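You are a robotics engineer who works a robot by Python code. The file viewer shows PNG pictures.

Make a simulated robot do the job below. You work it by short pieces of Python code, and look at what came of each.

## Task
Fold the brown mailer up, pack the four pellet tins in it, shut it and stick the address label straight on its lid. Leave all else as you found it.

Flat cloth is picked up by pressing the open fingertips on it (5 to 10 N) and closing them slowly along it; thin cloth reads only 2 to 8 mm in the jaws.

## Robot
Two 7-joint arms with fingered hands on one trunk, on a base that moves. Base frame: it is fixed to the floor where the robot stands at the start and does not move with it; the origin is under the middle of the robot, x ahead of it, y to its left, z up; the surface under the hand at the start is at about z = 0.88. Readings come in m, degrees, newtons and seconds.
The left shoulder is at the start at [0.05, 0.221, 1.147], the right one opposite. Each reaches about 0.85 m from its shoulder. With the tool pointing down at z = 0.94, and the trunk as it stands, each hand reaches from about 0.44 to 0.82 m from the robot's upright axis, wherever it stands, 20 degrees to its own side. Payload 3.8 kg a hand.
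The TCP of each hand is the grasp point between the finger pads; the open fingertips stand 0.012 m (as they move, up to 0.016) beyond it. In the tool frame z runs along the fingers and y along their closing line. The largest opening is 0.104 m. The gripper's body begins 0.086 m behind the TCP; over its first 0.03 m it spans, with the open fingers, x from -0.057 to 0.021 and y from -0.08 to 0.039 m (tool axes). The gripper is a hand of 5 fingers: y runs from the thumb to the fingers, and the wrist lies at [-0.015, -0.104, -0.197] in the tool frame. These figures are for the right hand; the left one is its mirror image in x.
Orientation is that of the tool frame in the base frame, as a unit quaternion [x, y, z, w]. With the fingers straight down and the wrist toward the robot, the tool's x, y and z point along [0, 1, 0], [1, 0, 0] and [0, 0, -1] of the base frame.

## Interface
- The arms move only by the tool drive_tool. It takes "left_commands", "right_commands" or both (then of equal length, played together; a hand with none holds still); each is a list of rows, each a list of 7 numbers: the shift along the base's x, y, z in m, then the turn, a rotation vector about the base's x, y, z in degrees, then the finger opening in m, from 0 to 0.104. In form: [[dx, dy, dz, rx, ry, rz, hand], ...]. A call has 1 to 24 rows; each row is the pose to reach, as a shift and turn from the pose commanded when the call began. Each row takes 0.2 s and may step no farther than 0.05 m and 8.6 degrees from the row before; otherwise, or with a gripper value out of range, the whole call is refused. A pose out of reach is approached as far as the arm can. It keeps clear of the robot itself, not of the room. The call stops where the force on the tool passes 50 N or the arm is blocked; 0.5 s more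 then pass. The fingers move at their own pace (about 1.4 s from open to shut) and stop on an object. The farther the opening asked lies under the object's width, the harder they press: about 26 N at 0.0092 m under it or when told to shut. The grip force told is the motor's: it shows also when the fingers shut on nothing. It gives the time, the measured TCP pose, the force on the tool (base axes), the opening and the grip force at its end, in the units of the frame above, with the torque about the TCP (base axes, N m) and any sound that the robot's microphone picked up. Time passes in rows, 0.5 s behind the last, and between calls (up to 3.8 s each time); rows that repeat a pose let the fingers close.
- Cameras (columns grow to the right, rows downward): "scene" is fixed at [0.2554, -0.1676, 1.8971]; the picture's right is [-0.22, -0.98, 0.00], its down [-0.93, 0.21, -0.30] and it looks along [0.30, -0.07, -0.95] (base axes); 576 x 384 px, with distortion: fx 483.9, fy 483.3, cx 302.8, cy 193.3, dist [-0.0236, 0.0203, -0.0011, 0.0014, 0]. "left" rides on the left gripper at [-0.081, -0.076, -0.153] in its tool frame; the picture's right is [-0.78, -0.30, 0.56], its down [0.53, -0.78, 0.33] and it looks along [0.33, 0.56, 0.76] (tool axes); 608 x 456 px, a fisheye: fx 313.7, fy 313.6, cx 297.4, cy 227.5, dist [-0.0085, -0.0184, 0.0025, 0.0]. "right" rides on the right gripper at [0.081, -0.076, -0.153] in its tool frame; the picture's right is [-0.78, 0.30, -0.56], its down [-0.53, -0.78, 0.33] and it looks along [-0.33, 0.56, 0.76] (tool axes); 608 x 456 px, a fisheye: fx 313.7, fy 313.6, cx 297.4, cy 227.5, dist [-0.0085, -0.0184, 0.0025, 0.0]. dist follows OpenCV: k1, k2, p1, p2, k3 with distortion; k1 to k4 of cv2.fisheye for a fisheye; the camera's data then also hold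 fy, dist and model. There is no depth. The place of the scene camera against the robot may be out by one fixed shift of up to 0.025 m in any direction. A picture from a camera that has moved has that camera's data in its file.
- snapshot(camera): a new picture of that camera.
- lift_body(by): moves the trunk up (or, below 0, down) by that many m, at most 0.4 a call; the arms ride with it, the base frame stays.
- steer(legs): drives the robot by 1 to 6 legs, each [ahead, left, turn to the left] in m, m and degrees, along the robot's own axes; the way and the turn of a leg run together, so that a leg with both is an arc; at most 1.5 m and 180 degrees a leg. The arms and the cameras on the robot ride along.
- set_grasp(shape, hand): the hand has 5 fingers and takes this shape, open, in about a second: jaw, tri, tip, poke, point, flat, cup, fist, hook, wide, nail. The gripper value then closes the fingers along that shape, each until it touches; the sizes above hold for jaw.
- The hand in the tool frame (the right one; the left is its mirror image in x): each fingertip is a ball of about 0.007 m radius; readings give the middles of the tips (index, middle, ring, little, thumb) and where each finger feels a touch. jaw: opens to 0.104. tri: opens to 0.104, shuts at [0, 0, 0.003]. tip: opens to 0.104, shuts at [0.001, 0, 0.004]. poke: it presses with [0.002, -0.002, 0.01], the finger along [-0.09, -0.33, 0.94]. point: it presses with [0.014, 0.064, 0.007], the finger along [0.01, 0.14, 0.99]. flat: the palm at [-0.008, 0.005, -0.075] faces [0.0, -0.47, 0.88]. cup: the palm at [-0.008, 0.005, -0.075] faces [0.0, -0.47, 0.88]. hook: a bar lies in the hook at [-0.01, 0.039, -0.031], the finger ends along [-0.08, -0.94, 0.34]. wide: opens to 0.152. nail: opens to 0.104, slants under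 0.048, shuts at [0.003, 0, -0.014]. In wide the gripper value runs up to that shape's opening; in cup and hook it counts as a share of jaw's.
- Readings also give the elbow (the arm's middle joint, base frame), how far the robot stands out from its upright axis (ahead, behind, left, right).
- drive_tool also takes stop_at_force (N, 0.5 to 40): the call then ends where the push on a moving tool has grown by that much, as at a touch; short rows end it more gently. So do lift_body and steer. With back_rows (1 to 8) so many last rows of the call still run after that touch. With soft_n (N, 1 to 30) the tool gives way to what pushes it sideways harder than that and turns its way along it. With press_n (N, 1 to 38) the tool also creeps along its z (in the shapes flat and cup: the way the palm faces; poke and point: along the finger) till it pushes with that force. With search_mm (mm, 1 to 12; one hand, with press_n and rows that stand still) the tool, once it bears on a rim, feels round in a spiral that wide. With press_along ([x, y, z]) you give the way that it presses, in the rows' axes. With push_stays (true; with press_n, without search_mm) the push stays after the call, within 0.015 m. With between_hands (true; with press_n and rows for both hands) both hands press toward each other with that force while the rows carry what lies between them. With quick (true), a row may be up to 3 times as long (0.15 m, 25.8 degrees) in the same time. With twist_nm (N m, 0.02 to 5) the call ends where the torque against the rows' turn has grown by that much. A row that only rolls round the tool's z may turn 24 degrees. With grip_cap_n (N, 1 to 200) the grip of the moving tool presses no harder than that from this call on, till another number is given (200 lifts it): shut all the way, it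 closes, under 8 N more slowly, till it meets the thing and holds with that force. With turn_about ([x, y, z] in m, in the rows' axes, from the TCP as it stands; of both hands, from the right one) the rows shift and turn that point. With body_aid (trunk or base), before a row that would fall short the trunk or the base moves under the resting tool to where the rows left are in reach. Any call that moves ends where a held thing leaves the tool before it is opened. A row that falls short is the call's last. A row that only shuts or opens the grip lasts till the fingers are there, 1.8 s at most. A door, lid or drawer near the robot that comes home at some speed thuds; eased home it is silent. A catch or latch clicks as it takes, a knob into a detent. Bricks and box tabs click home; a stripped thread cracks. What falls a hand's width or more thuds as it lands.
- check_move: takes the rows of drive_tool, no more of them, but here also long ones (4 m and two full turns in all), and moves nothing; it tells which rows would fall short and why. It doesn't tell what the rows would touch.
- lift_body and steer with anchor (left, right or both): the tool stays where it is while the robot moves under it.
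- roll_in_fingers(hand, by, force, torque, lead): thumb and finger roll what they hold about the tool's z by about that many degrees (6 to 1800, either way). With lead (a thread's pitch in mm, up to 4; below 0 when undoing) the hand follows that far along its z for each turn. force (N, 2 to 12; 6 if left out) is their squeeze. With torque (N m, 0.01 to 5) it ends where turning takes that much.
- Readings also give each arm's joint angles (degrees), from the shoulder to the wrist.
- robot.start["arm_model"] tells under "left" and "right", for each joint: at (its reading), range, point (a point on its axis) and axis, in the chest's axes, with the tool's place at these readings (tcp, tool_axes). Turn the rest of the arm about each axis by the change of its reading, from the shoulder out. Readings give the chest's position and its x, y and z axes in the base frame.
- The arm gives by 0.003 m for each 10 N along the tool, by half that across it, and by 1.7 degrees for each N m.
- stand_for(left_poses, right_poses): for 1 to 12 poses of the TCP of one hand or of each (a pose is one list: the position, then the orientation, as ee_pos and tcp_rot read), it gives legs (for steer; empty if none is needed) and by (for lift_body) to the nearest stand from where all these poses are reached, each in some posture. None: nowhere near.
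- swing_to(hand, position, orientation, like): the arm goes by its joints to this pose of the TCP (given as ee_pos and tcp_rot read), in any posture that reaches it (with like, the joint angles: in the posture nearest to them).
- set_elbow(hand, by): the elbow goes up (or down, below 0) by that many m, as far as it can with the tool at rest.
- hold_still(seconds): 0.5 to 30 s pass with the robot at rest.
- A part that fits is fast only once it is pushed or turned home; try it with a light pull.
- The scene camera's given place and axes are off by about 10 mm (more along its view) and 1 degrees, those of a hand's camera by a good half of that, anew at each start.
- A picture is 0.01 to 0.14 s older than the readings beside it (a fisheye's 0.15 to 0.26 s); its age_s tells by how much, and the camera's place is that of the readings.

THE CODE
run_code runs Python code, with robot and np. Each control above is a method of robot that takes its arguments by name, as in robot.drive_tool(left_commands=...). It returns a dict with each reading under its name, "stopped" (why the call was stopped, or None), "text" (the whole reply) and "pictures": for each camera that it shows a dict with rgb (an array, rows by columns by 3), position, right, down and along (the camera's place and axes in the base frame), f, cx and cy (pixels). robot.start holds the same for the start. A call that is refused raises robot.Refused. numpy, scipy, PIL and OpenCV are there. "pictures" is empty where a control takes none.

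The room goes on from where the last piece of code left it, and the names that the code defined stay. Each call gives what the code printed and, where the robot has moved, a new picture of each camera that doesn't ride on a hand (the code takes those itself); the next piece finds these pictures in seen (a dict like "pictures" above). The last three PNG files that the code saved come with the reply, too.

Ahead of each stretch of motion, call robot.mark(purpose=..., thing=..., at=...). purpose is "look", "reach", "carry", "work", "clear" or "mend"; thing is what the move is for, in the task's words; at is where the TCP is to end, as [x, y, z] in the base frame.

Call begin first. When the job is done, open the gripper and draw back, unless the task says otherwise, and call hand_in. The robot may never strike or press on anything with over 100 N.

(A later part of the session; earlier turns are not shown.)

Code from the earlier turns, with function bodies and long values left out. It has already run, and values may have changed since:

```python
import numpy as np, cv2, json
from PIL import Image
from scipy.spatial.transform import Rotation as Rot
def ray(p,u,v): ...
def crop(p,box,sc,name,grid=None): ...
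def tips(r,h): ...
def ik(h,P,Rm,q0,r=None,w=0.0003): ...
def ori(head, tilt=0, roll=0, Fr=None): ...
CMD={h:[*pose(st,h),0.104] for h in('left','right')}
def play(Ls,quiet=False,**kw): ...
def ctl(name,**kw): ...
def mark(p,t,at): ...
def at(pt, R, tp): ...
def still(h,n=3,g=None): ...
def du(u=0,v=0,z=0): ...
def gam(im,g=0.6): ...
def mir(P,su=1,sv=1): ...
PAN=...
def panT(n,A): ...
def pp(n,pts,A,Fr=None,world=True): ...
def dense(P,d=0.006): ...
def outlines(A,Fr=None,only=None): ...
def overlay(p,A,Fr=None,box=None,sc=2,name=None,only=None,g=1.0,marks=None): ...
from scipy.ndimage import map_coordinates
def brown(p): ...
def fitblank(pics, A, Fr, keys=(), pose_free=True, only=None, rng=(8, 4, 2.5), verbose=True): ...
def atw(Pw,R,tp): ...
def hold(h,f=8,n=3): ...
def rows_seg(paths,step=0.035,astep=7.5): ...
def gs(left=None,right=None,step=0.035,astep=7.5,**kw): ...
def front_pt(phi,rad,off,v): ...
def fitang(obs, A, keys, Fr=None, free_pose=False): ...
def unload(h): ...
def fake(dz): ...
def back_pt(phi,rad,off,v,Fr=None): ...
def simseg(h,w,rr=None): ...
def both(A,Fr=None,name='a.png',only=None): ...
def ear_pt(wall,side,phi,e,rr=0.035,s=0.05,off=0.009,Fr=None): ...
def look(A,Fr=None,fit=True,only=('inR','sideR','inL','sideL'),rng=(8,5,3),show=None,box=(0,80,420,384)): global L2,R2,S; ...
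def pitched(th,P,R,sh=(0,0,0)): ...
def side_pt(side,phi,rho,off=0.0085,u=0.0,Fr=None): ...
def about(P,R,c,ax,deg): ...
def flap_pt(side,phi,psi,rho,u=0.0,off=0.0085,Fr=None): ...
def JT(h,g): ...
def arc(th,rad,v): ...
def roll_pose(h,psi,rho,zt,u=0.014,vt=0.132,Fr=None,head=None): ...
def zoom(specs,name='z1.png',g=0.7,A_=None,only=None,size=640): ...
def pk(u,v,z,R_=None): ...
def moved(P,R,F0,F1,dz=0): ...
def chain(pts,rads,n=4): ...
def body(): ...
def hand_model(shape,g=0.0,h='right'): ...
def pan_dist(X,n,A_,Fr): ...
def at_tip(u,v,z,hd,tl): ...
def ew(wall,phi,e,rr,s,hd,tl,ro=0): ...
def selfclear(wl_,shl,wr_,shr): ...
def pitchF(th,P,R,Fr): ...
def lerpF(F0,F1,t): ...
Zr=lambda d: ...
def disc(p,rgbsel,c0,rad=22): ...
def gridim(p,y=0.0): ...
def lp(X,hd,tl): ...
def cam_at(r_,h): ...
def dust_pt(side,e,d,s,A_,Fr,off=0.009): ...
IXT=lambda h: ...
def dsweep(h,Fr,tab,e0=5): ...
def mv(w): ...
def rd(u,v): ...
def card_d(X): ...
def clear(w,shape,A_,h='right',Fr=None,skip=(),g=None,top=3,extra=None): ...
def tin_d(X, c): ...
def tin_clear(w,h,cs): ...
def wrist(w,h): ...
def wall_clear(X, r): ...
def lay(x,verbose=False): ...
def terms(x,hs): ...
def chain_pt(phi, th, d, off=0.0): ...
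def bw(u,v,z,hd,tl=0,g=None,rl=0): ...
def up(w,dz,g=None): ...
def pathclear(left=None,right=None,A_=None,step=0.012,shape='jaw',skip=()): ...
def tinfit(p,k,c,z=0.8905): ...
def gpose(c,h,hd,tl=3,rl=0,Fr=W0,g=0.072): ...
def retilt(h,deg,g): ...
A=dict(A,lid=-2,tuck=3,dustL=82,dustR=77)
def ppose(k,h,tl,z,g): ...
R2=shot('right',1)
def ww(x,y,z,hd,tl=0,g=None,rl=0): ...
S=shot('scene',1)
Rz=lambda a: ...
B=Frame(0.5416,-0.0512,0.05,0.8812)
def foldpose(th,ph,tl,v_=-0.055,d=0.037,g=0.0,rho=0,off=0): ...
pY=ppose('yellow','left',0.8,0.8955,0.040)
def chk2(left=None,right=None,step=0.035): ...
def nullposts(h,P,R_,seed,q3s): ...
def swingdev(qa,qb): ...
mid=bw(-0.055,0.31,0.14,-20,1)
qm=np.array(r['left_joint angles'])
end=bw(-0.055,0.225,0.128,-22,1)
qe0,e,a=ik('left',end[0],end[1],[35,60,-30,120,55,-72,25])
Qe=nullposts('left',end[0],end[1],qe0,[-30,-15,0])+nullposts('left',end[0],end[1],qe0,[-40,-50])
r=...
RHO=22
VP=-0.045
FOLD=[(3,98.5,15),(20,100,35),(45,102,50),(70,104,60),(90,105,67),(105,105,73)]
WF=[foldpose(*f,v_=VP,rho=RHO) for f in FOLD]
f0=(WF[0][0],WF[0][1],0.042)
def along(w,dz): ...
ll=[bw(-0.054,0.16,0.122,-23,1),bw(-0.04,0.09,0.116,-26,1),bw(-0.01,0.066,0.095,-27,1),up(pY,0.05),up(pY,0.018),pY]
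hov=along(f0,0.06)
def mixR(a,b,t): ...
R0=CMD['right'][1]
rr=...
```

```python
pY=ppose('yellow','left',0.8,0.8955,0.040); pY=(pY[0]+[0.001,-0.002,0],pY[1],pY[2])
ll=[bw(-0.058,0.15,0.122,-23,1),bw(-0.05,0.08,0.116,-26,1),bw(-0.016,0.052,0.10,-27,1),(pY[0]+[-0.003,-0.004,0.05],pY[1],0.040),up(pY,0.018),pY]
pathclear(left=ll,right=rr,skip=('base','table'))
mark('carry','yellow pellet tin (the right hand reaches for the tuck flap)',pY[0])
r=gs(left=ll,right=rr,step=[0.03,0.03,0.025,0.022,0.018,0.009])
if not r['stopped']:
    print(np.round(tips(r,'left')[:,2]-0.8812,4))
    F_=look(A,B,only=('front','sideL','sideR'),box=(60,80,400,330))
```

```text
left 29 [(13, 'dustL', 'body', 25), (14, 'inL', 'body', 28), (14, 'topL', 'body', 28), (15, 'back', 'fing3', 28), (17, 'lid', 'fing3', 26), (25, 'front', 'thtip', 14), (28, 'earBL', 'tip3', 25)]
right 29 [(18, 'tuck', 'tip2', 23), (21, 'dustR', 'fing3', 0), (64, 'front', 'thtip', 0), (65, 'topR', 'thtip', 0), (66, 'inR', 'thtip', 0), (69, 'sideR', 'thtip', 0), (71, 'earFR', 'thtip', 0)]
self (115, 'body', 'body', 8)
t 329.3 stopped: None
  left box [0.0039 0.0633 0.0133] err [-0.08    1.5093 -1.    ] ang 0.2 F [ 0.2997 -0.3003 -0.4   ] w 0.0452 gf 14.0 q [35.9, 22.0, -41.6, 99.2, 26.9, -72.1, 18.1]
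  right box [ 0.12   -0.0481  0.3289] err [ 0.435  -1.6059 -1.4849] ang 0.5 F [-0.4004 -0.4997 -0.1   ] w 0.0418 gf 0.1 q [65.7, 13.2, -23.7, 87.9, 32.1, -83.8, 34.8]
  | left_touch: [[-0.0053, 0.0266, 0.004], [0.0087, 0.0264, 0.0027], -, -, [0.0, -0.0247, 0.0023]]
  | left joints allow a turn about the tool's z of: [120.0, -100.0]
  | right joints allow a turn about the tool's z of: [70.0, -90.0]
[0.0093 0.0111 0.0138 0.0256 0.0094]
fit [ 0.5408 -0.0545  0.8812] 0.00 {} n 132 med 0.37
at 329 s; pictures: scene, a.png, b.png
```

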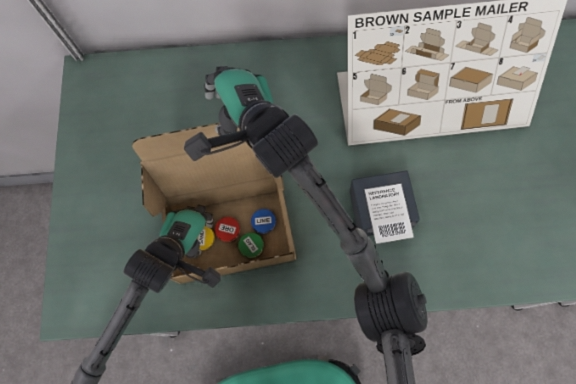

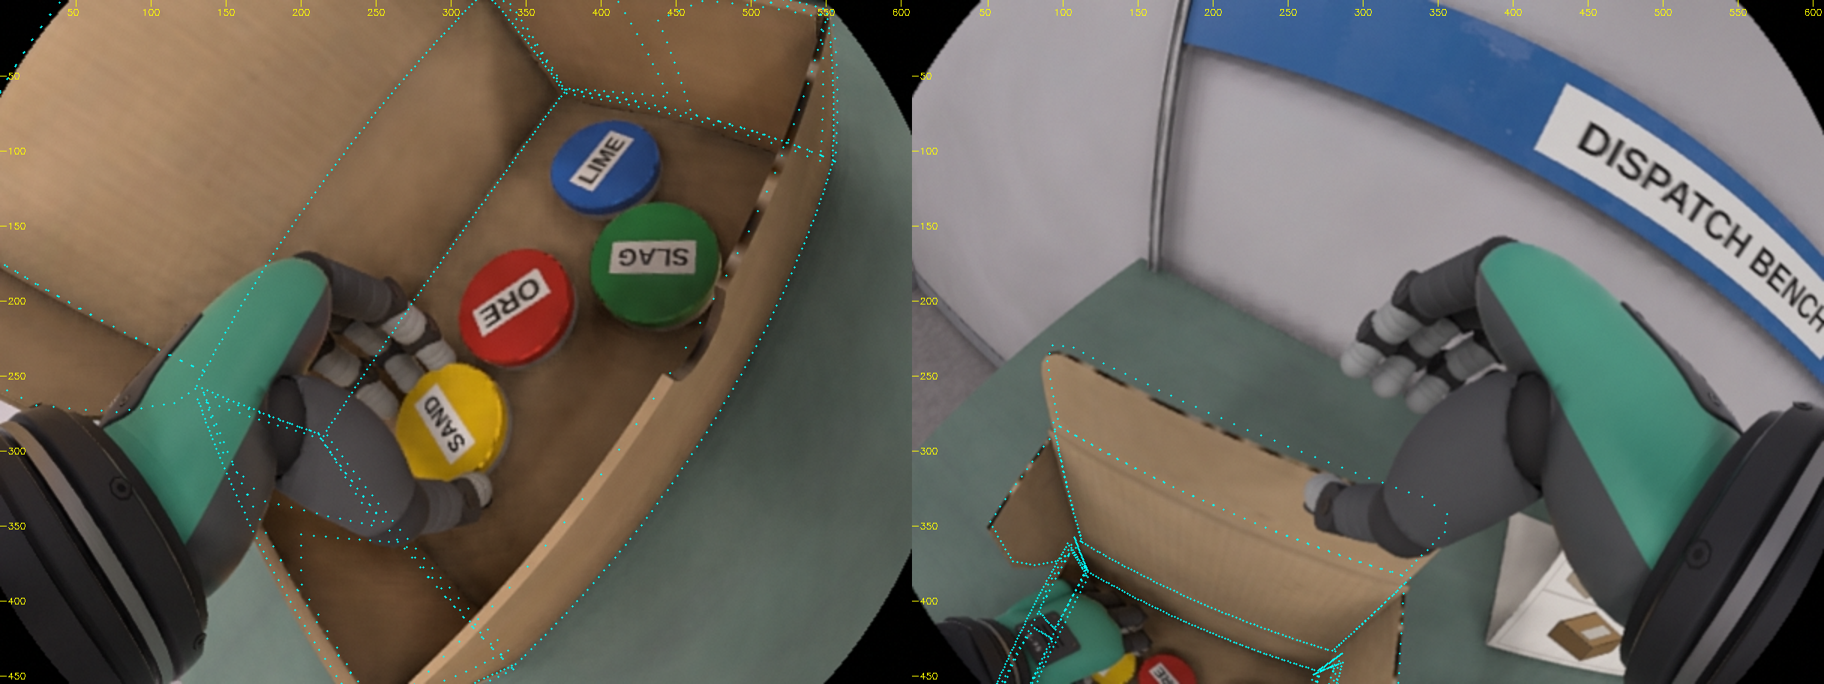

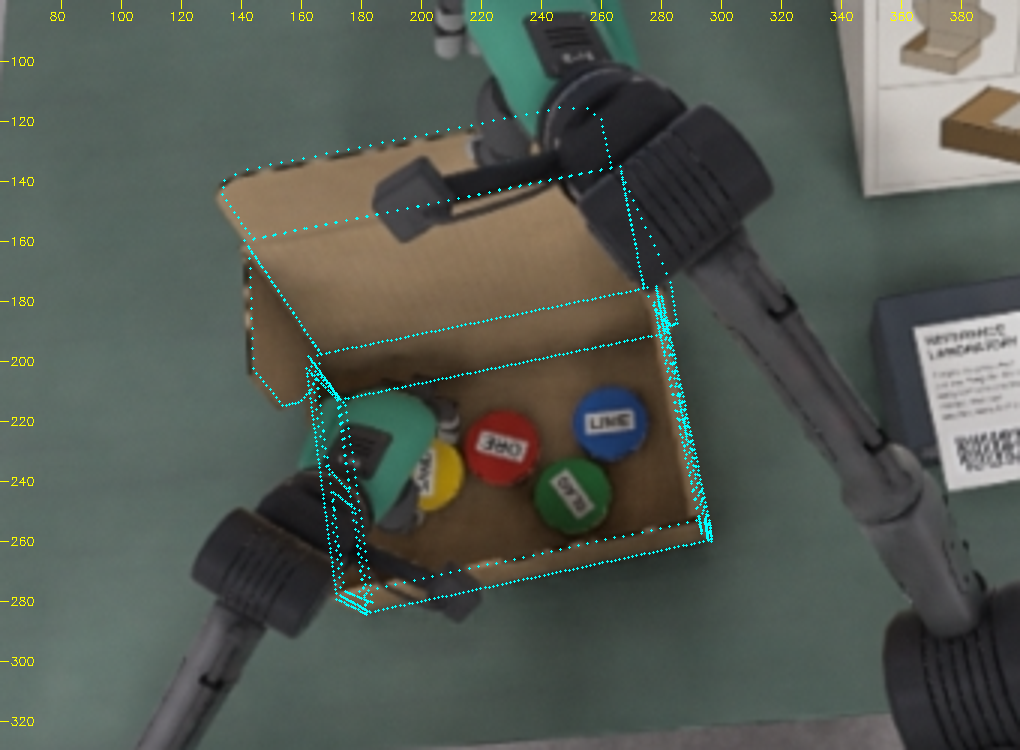

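```python
Image.fromarray(np.hstack([gam(crop(R2,(70,210,370,410),3,None,20),0.8),gam(crop(S,(120,105,240,185),7,None,10),0.8)[:560].repeat(1,0).__class__(0) if False else np.pad(gam(crop(S,(120,105,240,185),7,None,10),0.8),((0,40),(0,0),(0,0)))])).save('c.png')
def edge_uz(p,uvs,v_guess=None):
    # each pixel's ray, in the box's u-z plane: point and direction
    out=[]
    for a,b in uvs:
        d=ray(p,a,b); d=np.asarray(d[1] if isinstance(d,tuple) else d).ravel(); o=B.b(p['position']); dd=B.R.T@d
        out.append((o[[0,2]],dd[[0,2]]/np.linalg.norm(dd[[0,2]])))
    return out
def isect(lines):
    A_=np.array([[d[1],-d[0]] for o,d in lines]); b_=np.array([o[0]*d[1]-o[1]*d[0] for o,d in lines]); x=np.linalg.lstsq(A_,b_,rcond=None)[0]; return x.round(4),(A_@x-b_).round(4)
def edgepts(p,xs,y0f,rr=8):
    b=brown(p); out=[]
    for x in xs:
        y0=y0f(x); ys=np.arange(y0-rr,y0+rr,0.1); pr=map_coordinates(b,[ys,np.full_like(ys,x)],order=1); lo=pr[:15].mean(); hi=pr[-15:].mean()
        k=np.argmax(pr>(lo+hi)/2); out.append((x,ys[k]))
    return out
eR=edgepts(R2,range(115,260,15),lambda x:240+(x-110)*0.46); eS=edgepts(S,range(145,185,6),lambda x:137-(x-140)*0.19,5)
print(np.round(eR,1).tolist(),np.round(eS,1).tolist())
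print(isect(edge_uz(R2,eR)+edge_uz(S,eS)), chain_pt(180-A['back']-A['lid'],A['tuck'],0.0735),chain_pt(180-A['back']-A['lid'],A['tuck'],0.0))
```

```text
[[115.0, 241.0], [130.0, 249.4], [145.0, 256.4], [160.0, 263.9], [175.0, 271.5], [190.0, 277.9], [205.0, 284.4], [220.0, 291.1], [235.0, 297.7], [250.0, 303.7]] [[145.0, 136.4], [151.0, 135.2], [157.0, 134.4], [163.0, 132.8], [169.0, 131.7], [175.0, 130.7], [181.0, 129.5]]
(array([0.1272, 0.2813]), array([ 0.0004, -0.0001,  0.0002,  0.    , -0.0003,  0.    ,  0.0001,
       -0.    , -0.0002, -0.0001,  0.0002,  0.0002, -0.0003,  0.0002,
        0.0002, -0.0003, -0.0002])) [0.1177 0.3035] [0.1107 0.2303]
at 329 s; pictures: c.png
```

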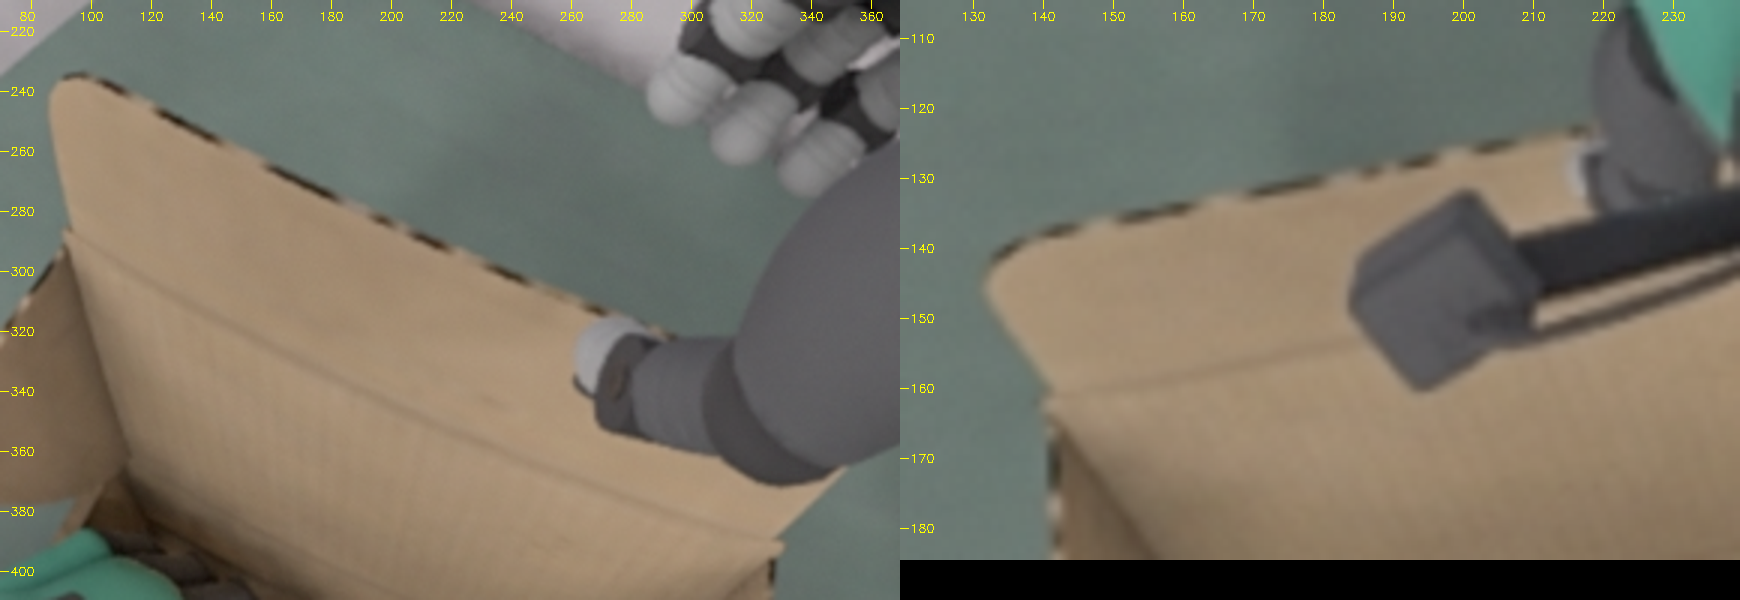

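```python
A['lid']=-1.2
FOLD=[(3,97.7,15),(12,98.5,27),(25,100,38),(45,102,50),(70,104,60),(90,105,67),(105,105,73)]
WF=[foldpose(*f,v_=VP,rho=RHO,off=0.0015) for f in FOLD]
f0=(WF[0][0],WF[0][1],0.042)
mark('work','mailer (held down for folding the tuck flap)',CMD['left'][0])
r=hold('left',20,3)
mark('reach','tuck flap of the mailer',f0[0])
fc=(f0[0],f0[1],0.0)
rows=[along(f0,0.04),along(f0,0.02),along((f0[0],f0[1],0.03),0.006),fc,fc,fc]
r=play({'right':rows},grip_cap_n=16)
print(r['right_fingertips'])
F_=look(A,B,fit=False,box=(60,60,400,330))
```

```text
t 330.4 stopped: None
  left box [0.0031 0.0615 0.0139] err [-0.88   -0.2907 -0.4   ] ang 0.2 F [-1.099  1.101 19.3  ] w 0.0455 gf 15.8 q [36.1, 21.6, -41.7, 98.5, 26.9, -71.9, 17.8]
  right box [ 0.1157 -0.0477  0.3299] err [-3.865  -1.2059 -0.4849] ang 0.4 F [-0.3001 -0.0997 -0.1   ] w 0.0418 gf 0.0 q [65.6, 13.2, -23.7, 87.9, 32.1, -83.7, 34.8]
  | left_mean force: [-0.75, 1.26, 13.78]
  | left_still pressing with: 20
  | left_touch: [[-0.0053, 0.026, 0.0042], [0.0102, 0.0262, 0.0033], -, -, [-0.0017, -0.0299, 0.0081]]
  | right_mean force: [0.09, -0.02, -0.01]
  | left joints allow a turn about the tool's z of: [120.0, -100.0]
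t 332.8 stopped: None
  left box [0.0031 0.0614 0.0138] err [ 0.  -0.1 -0.1] ang 0.2 F [-1.9983  1.9017 19.    ] w 0.0454 gf 15.1 q [36.1, 21.6, -41.7, 98.5, 26.9, -71.9, 17.9]
  right box [ 0.1117 -0.0459  0.269 ] err [-0.438   0.6006 -1.9405] ang 0.5 F [0.2001 0.0998 0.2   ] w 0.0006 gf 15.6 q [56.7, 15.0, -24.4, 92.6, 30.2, -79.1, 35.2]
  | left_mean force: [-1.64, 2.13, 18.26]
  | left_still pressing with: 20
  | left_touch: [[-0.005, 0.0265, 0.0042], [0.0098, 0.0257, 0.0036], -, -, [-0.0013, -0.0298, 0.007]]
  | right_mean force: [-0.55, 0.08, 0.21]
  | right_touch: [[0.0061, 0.0014, 0.0028], [-0.01, -0.0009, 0.0016], [-0.0271, -0.0021, -0.0007], [-0.0435, -0.0008, -0.0141], [-0.0002, -0.0044, 0.0035]]
  | right joints allow a turn about the tool's z of: [110.0, -100.0]
[[0.0063, 0.0047, 0.0044], [-0.0113, 0.0041, 0.0023], [-0.0284, 0.0022, 0.0009], [-0.0426, 0.0035, -0.0126], [0.0012, -0.0083, 0.0033]]
at 333 s; pictures: scene, a.png, b.png
```

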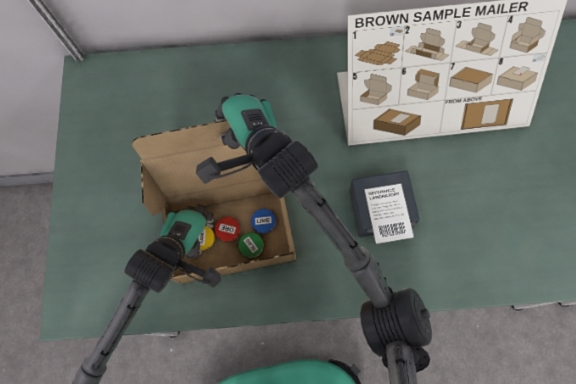

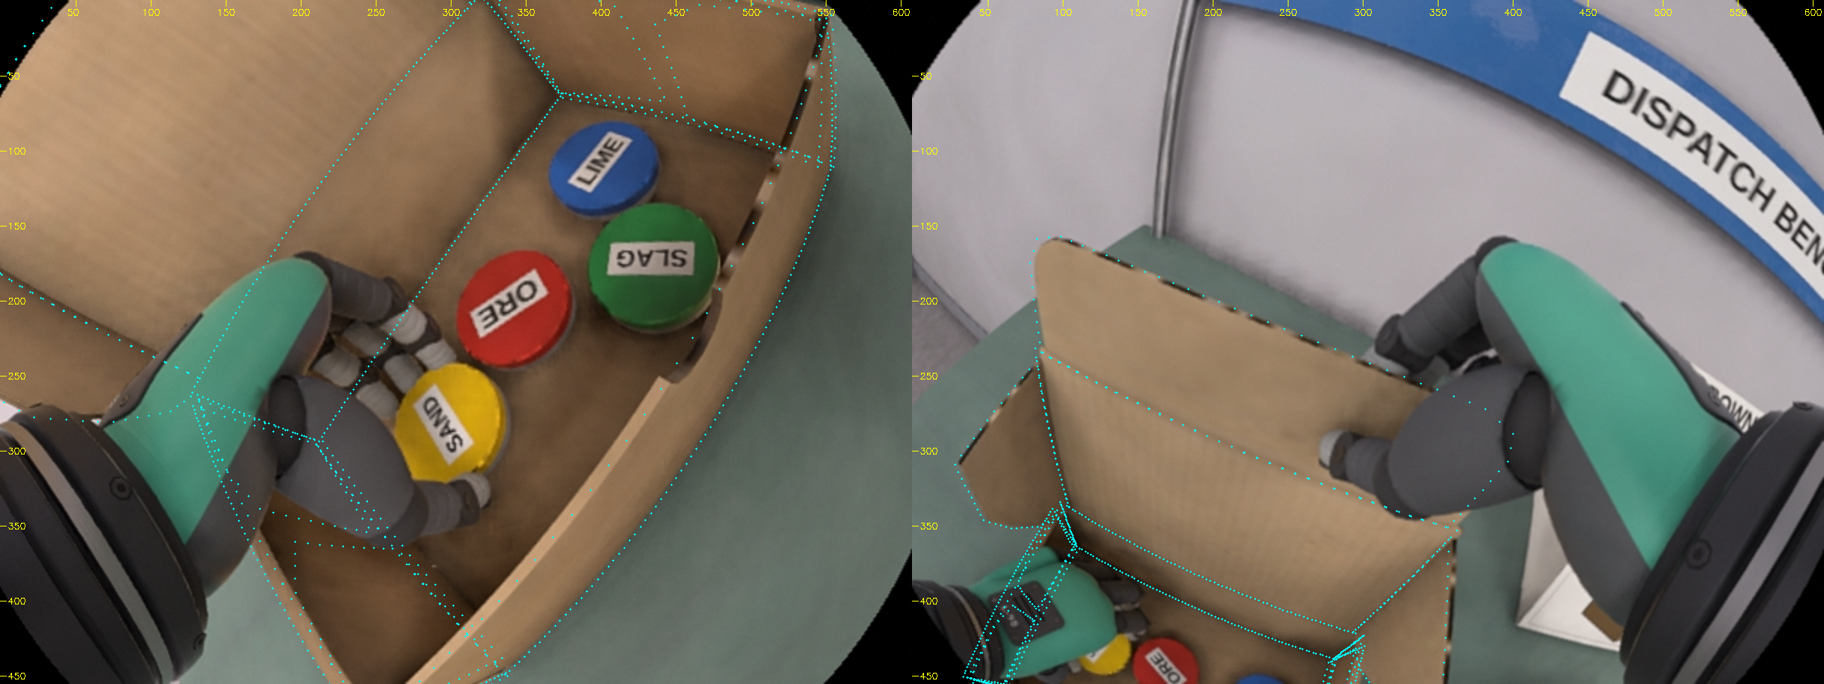

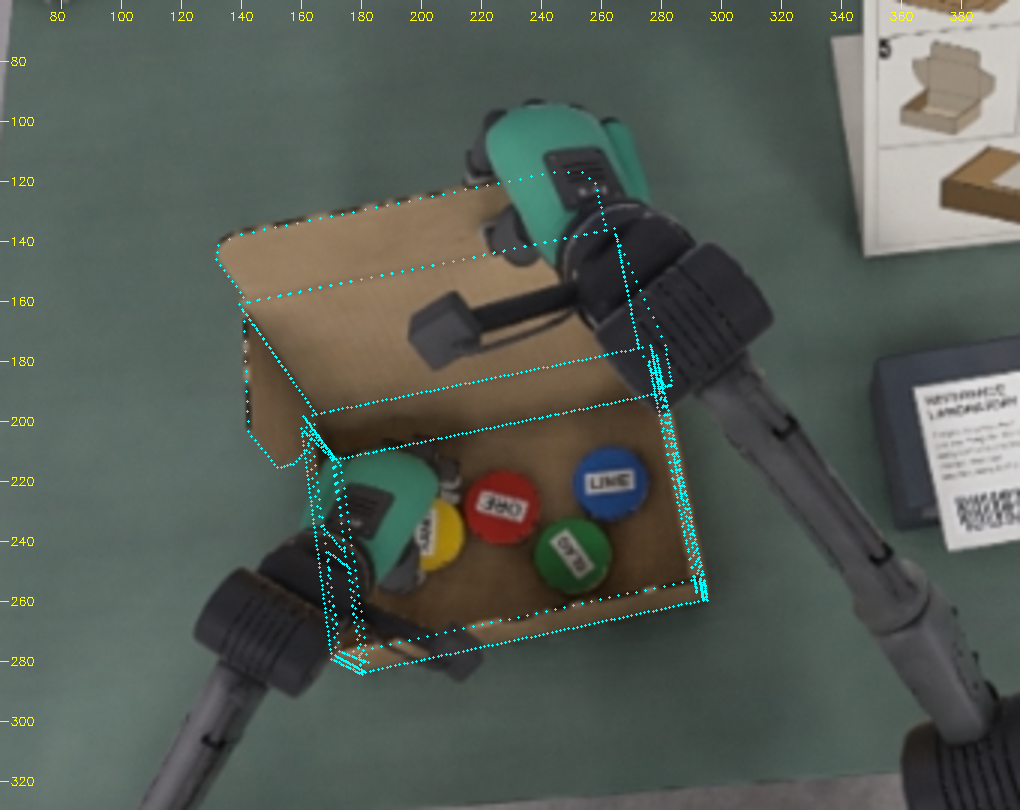

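```python
mark('work','tuck flap of the mailer',WF[-1][0])
r=gs(right=WF[1:4],step=0.005,astep=5)
A1=dict(A,tuck=45,lid=180-A['back']-102)
F_=look(A1,B,fit=False,box=(60,60,400,330))
```

```text
t 335.1 stopped: None
  left box [0.0028 0.0613 0.0138] err [-0.3 -0.2 -0.1] ang 0.0 F [-0.599   1.2005 19.2   ] w 0.0453 gf 15.2 q [36.1, 21.6, -41.7, 98.4, 26.9, -71.8, 17.9]
  right box [ 0.0958 -0.0455  0.2663] err [-2.4581  1.0127  3.4459] ang 0.6 F [-1.1994  0.701   4.8   ] w 0.0008 gf 16.3 q [32.8, 20.8, -24.4, 111.4, 7.2, -41.5, 37.3]
  | left_still pressing with: 20
  | left_touch: [[-0.0061, 0.0271, 0.0039], [0.0099, 0.0265, 0.003], -, -, [-0.0002, -0.0297, 0.0076]]
  | right_touch: [[0.0084, 0.0129, -0.0266], [-0.0091, -0.0007, 0.0004], [-0.027, -0.0046, -0.0026], [-0.0419, -0.0009, -0.0136], [0.0001, -0.0043, 0.0033]]
  | right joints allow a turn about the tool's z of: [50.0, -40.0]
at 335 s; pictures: scene, a.png, b.png
```

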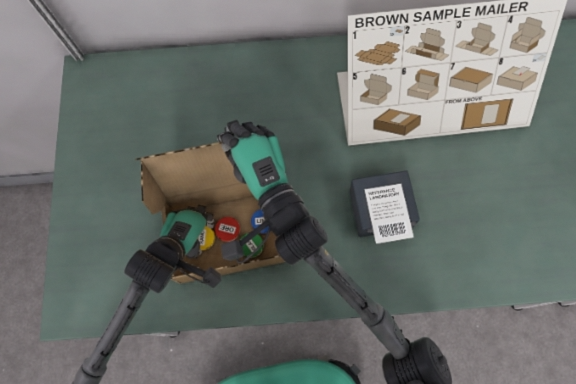

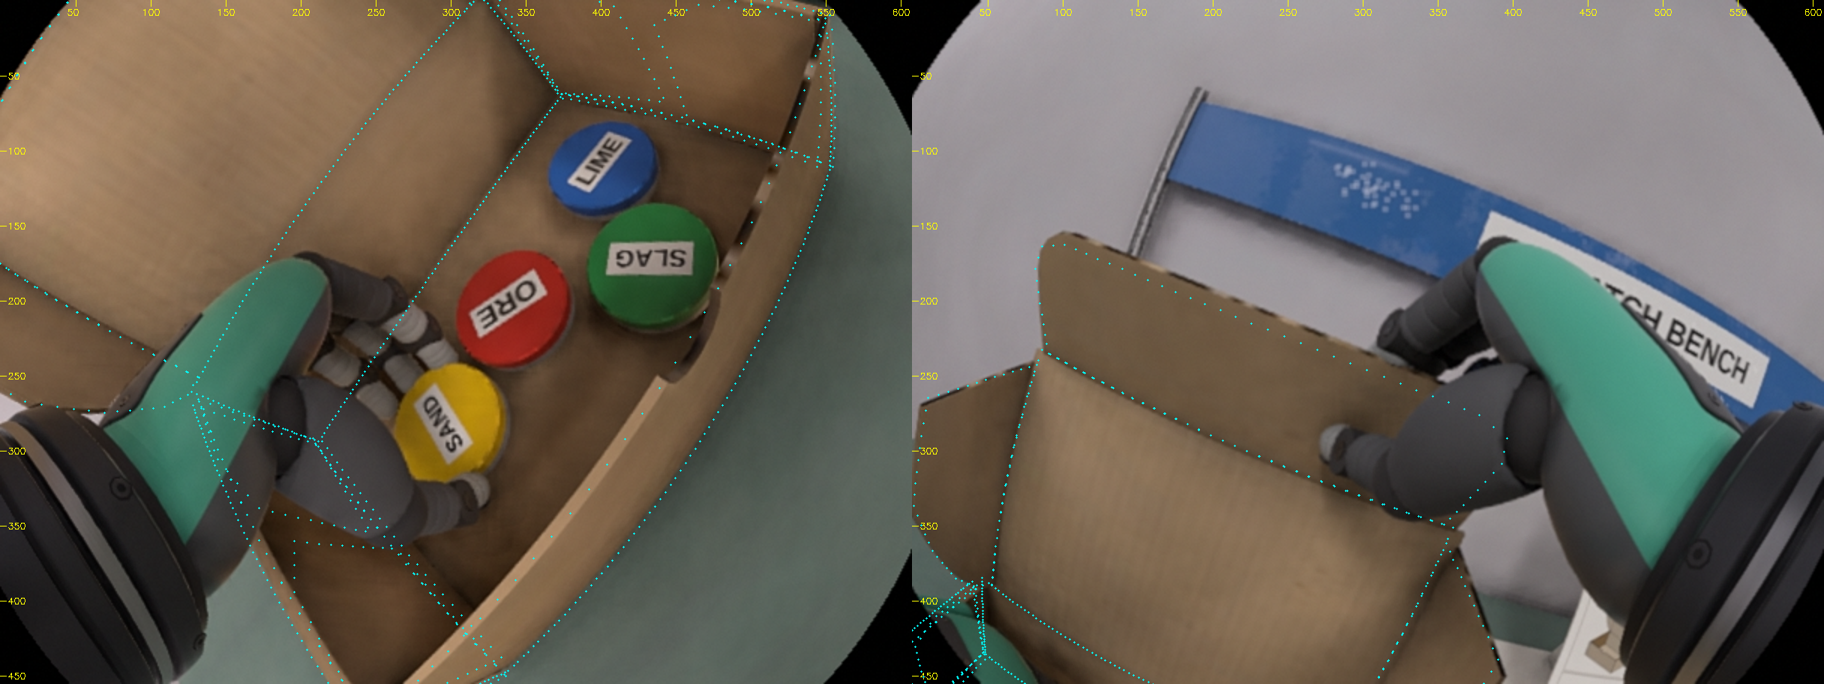

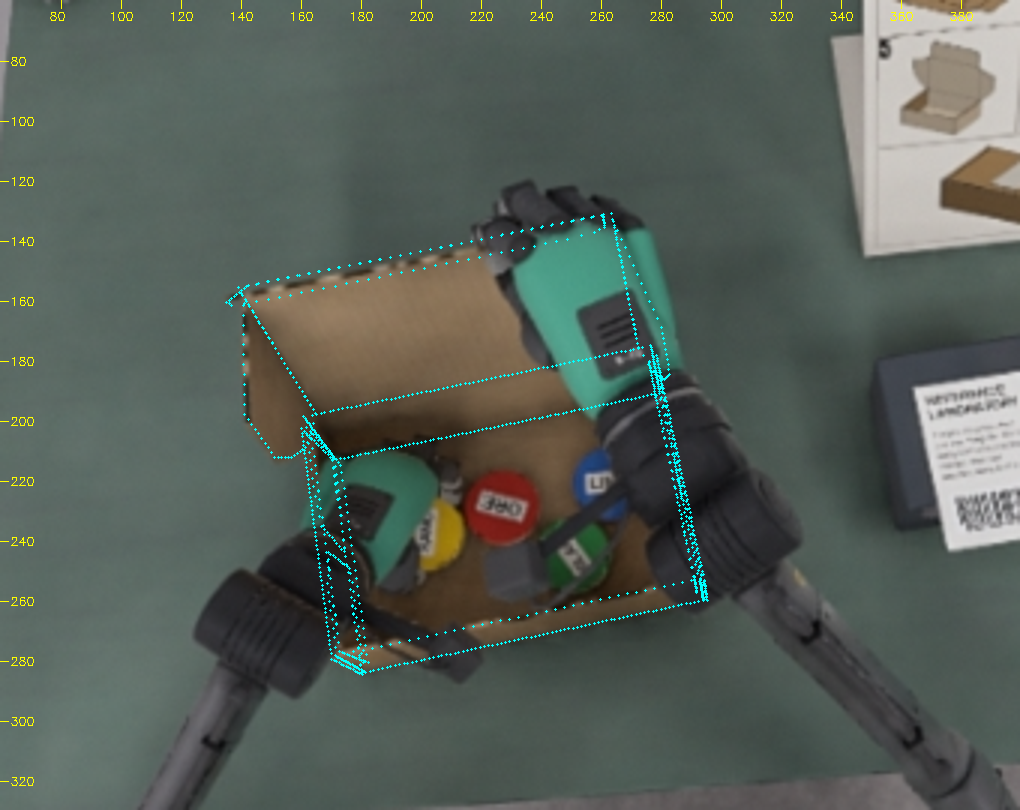

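```python
mark('work','tuck flap of the mailer',WF[-1][0])
r=gs(right=WF[4:],step=0.005,astep=5)
A1=dict(A,tuck=100,lid=180-A['back']-104)
F_=look(A1,B,fit=False,box=(60,60,400,330))
```

```text
t 337.4 stopped: None
  left box [0.0026 0.0612 0.0138] err [-0.5 -0.3 -0.1] ang 0.2 F [-0.2987  1.5003 18.5   ] w 0.0455 gf 15.2 q [36.1, 21.6, -41.7, 98.4, 26.9, -71.8, 17.8]
  right box [ 0.0841 -0.0471  0.2368] err [-3.2113 -0.5777  7.4815] ang 1.3 F [0.2002 0.1998 9.8   ] w 0.0 gf 16.3 q [16.0, 10.1, -17.3, 105.7, -14.9, -2.9, 34.4]
  | left_still pressing with: 20
  | left_touch: [[-0.0058, 0.0264, 0.0036], [0.0097, 0.026, 0.0026], -, -, [-0.0009, -0.0278, 0.0068]]
  | right_touch: [[0.0066, -0.0004, 0.0038], [-0.0111, 0.0005, 0.0026], [-0.0273, 0.0, 0.0024], [-0.0431, -0.0016, -0.0121], [0.0014, -0.0046, 0.0018]]
  | right joints allow a turn about the tool's z of: [20.0, -300.0]
at 337 s; pictures: scene, a.png, b.png
```

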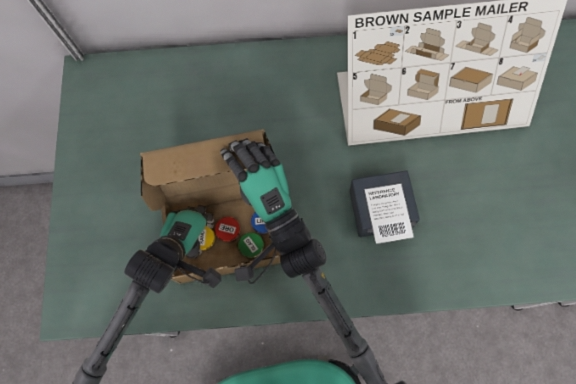

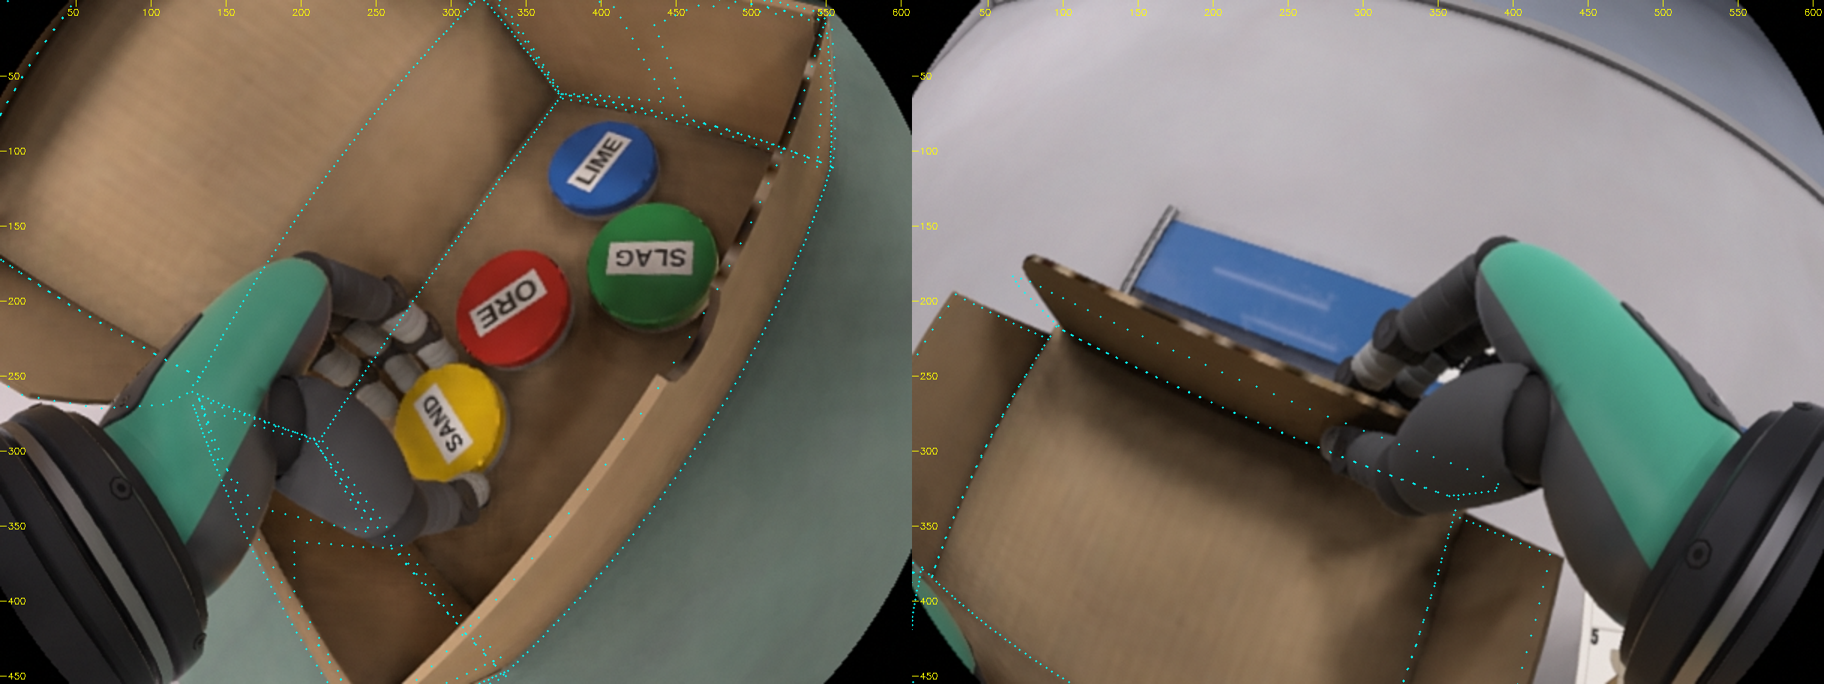

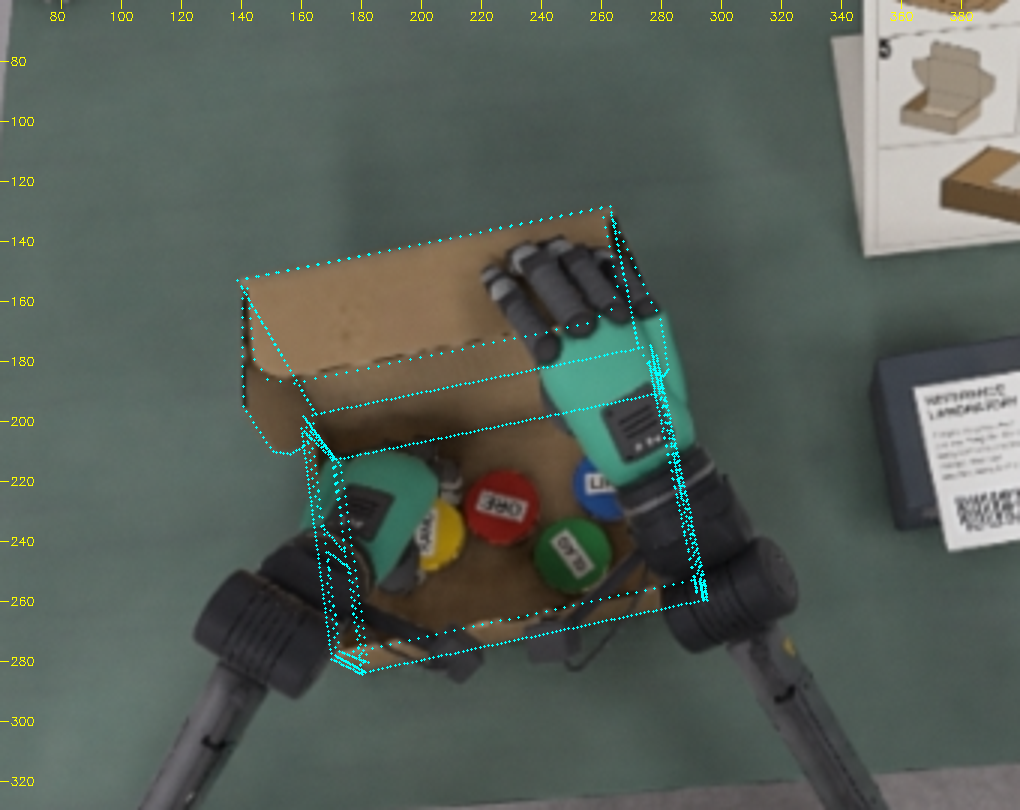

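```python
P,R_,g=CMD['right']; R2_=ori(0,78,0,B)@Rot.from_euler('y',RHO,degrees=True).as_matrix()
w=(P+[0.001,0,-0.009],R2_,0.0)
print(selfclear(tuple(CMD['left']),'jaw',w,'jaw'))
mark('work','tuck flap of the mailer',w[0])
r=gs(right=[w],step=0.004,astep=3)
A1=dict(A,tuck=102,lid=180-A['back']-104)
F_=look(A1,B,fit=False,box=(60,60,400,330))
```

```text
(12, 'body', 'body')
t 338.5 stopped: None
  left box [0.0026 0.0607 0.0139] err [-0.5 -0.8  0. ] ang 0.2 F [ 0.0001  0.1    18.7   ] w 0.0455 gf 15.6 q [36.1, 21.6, -41.7, 98.4, 26.9, -71.7, 17.8]
  right box [ 0.0856 -0.0463  0.2279] err [-2.7113  0.2223  7.5815] ang 1.8 F [ 1.9006  0.6983 11.6   ] w 0.0 gf 15.5 q [14.8, 6.6, -15.0, 101.2, -17.0, 7.3, 31.9]
  | left_still pressing with: 20
  | left_touch: [[-0.0072, 0.0272, 0.0043], [0.0101, 0.0263, 0.0031], -, -, [-0.0009, -0.0285, 0.0076]]
  | right_touch: [[0.005, 0.0004, 0.0043], [-0.0108, 0.001, 0.0046], [-0.0283, 0.0015, 0.0021], [-0.0425, 0.0001, -0.0109], [0.0006, -0.004, 0.002]]
  | right joints allow a turn about the tool's z of: [20.0, -290.0]
at 339 s; pictures: scene, a.png, b.png
```

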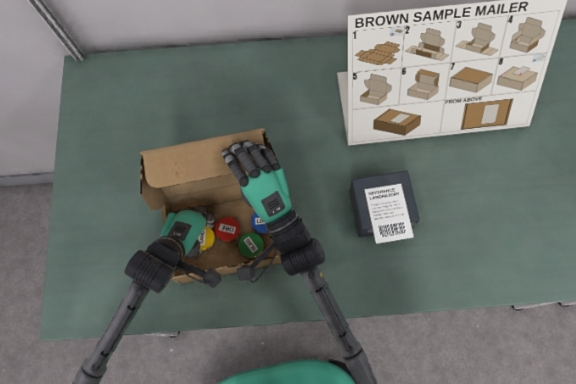

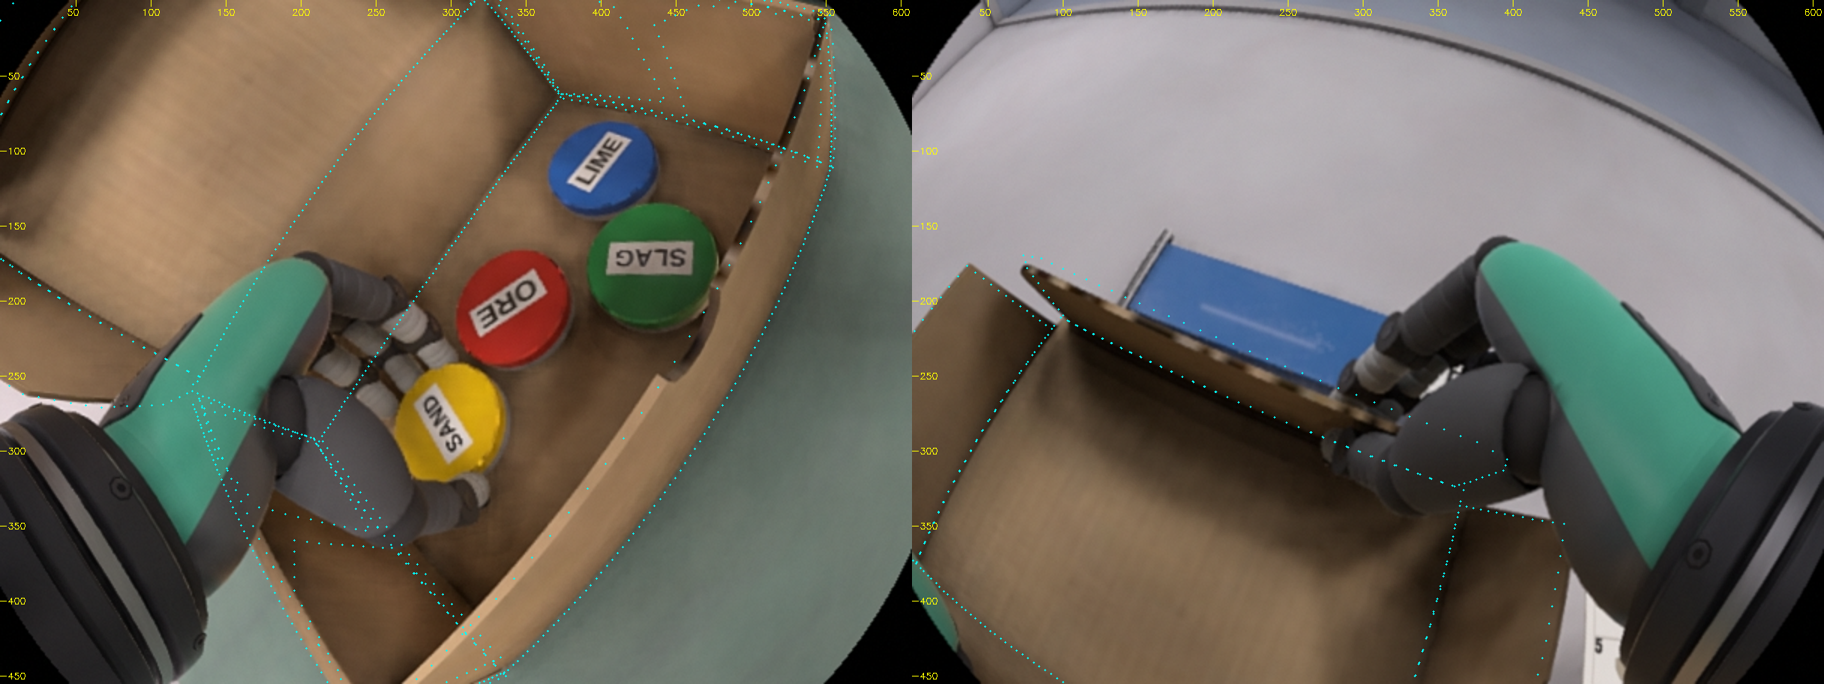

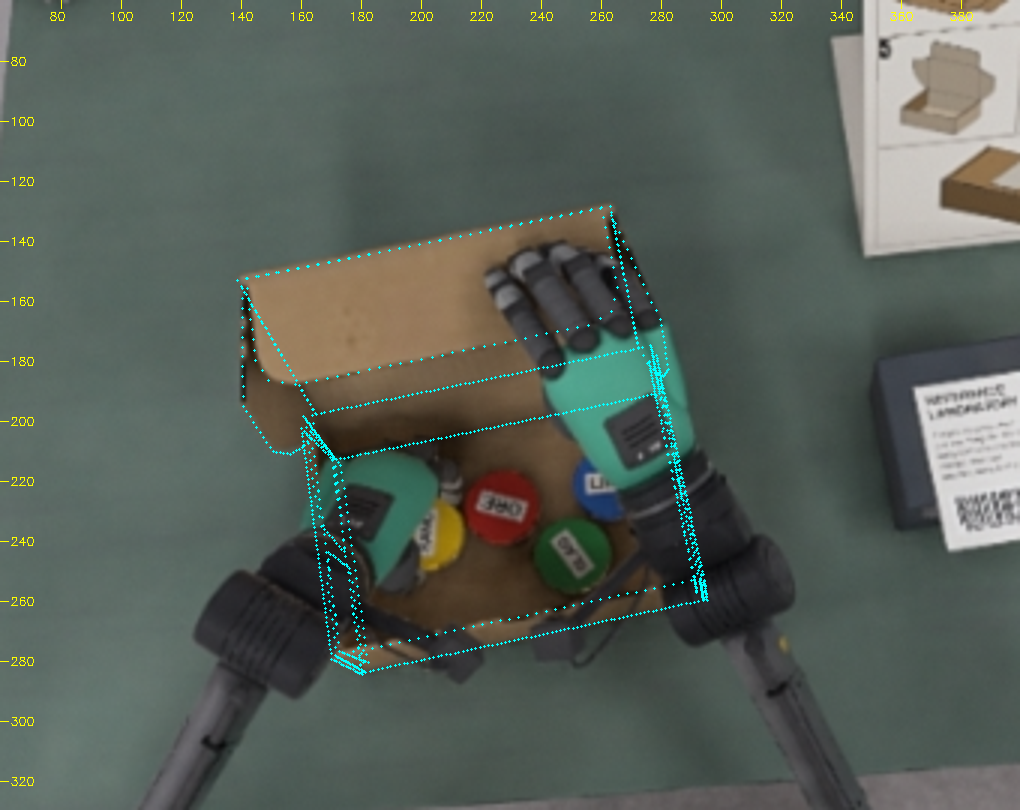

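```python
print(np.round(PAN['dustL'][3],4).tolist()); print(np.round(PAN['tuck'][3],4).tolist())
for ph in (100,95,90,85,80,70,60,45,30):
    A_=dict(A,lid=180-A['back']-ph); s=''
    for n in('dustL','dustR'):
        X=pp(n,dense(PAN[n][3],0.001),A_,B,world=False); k=X[:,2]<0.0805
        s+=' | %s '%n+('max|v| %.4f at u %.3f, zmin %.3f'%(abs(X[k,1]).max(),X[k][abs(X[k,1]).argmax(),0],X[:,2].min()) if k.any() else 'zmin %.3f'%X[:,2].min())
    print(ph,s)
L0=tuple(CMD['left']); print(B.b(L0[0]))
relL=(L0[0]+[0,0,0.0005],L0[1],0.058)
for nm_,ll in {'a':[up(relL,0.03),bw(-0.02,0.062,0.075,-36,1),bw(-0.045,0.085,0.11,-42,1),bw(-0.055,0.16,0.125,-42,1),bw(-0.04,0.22,0.15,-42,1)],
 'b':[up(relL,0.015),bw(-0.012,0.06,0.05,-38,1,0.045),bw(-0.026,0.062,0.085,-50,1,0.03),bw(-0.045,0.09,0.108,-52,1,0.02),bw(-0.05,0.16,0.12,-50,1,0.0),bw(-0.04,0.22,0.15,-48,1)]}.items():
    sv=list(CMD['left']); CMD['left']=list(relL); print(nm_); pathclear(left=ll,A_=dict(A,tuck=105,lid=-8),skip=('base','table')); CMD['left']=sv
```

```text
[[0.159, 0.1125], [0.163, 0.13], [0.173, 0.146], [0.197, 0.166], [0.2265, 0.181], [0.281, 0.181], [0.304, 0.1125]]
[[0.3125, -0.1075], [0.366, -0.107], [0.38, -0.101], [0.386, -0.086], [0.386, 0.086], [0.38, 0.101], [0.366, 0.107], [0.3125, 0.1075]]
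100  | dustL max|v| 0.1128 at u 0.086, zmin 0.079 | dustR max|v| 0.1130 at u 0.086, zmin 0.079
95  | dustL max|v| 0.1129 at u 0.085, zmin 0.079 | dustR max|v| 0.1132 at u 0.085, zmin 0.079
90  | dustL max|v| 0.1131 at u 0.084, zmin 0.079 | dustR max|v| 0.1134 at u 0.084, zmin 0.079
85  | dustL max|v| 0.1134 at u 0.082, zmin 0.079 | dustR max|v| 0.1139 at u 0.082, zmin 0.079
80  | dustL max|v| 0.1149 at u 0.070, zmin 0.079 | dustR max|v| 0.1164 at u 0.070, zmin 0.079
70  | dustL max|v| 0.1167 at u 0.056, zmin 0.077 | dustR max|v| 0.1190 at u 0.057, zmin 0.077
60  | dustL max|v| 0.1185 at u 0.038, zmin 0.074 | dustR max|v| 0.1221 at u 0.039, zmin 0.074
45  | dustL max|v| 0.1220 at u -0.008, zmin 0.066 | dustR max|v| 0.1279 at u -0.008, zmin 0.066
30  | dustL max|v| 0.1220 at u -0.005, zmin 0.052 | dustR max|v| 0.1279 at u -0.005, zmin 0.053
[0.0031 0.0615 0.0139]
a
left 25 [(13, 'back', 'fing3', 0), (13, 'front', 'thtip', 8), (14, 'dustL', 'fing3', 14), (14, 'inL', 'thtip', 9), (14, 'lid', 'fing3', 0), (14, 'topL', 'thtip', 9), (20, 'earFL', 'thtip', 9)]
self (10, 'body', 'body', 0)
b
left 25 [(13, 'back', 'fing3', 0), (14, 'lid', 'fing3', 1), (16, 'dustL', 'body', 1), (17, 'inL', 'thumb', 3), (18, 'topL', 'thumb', 3), (21, 'front', 'thumb', 3), (22, 'sideL', 'thtip', 13)]
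self (10, 'body', 'body', 1)
at 339 s; pictures: none, as the robot has not moved
```

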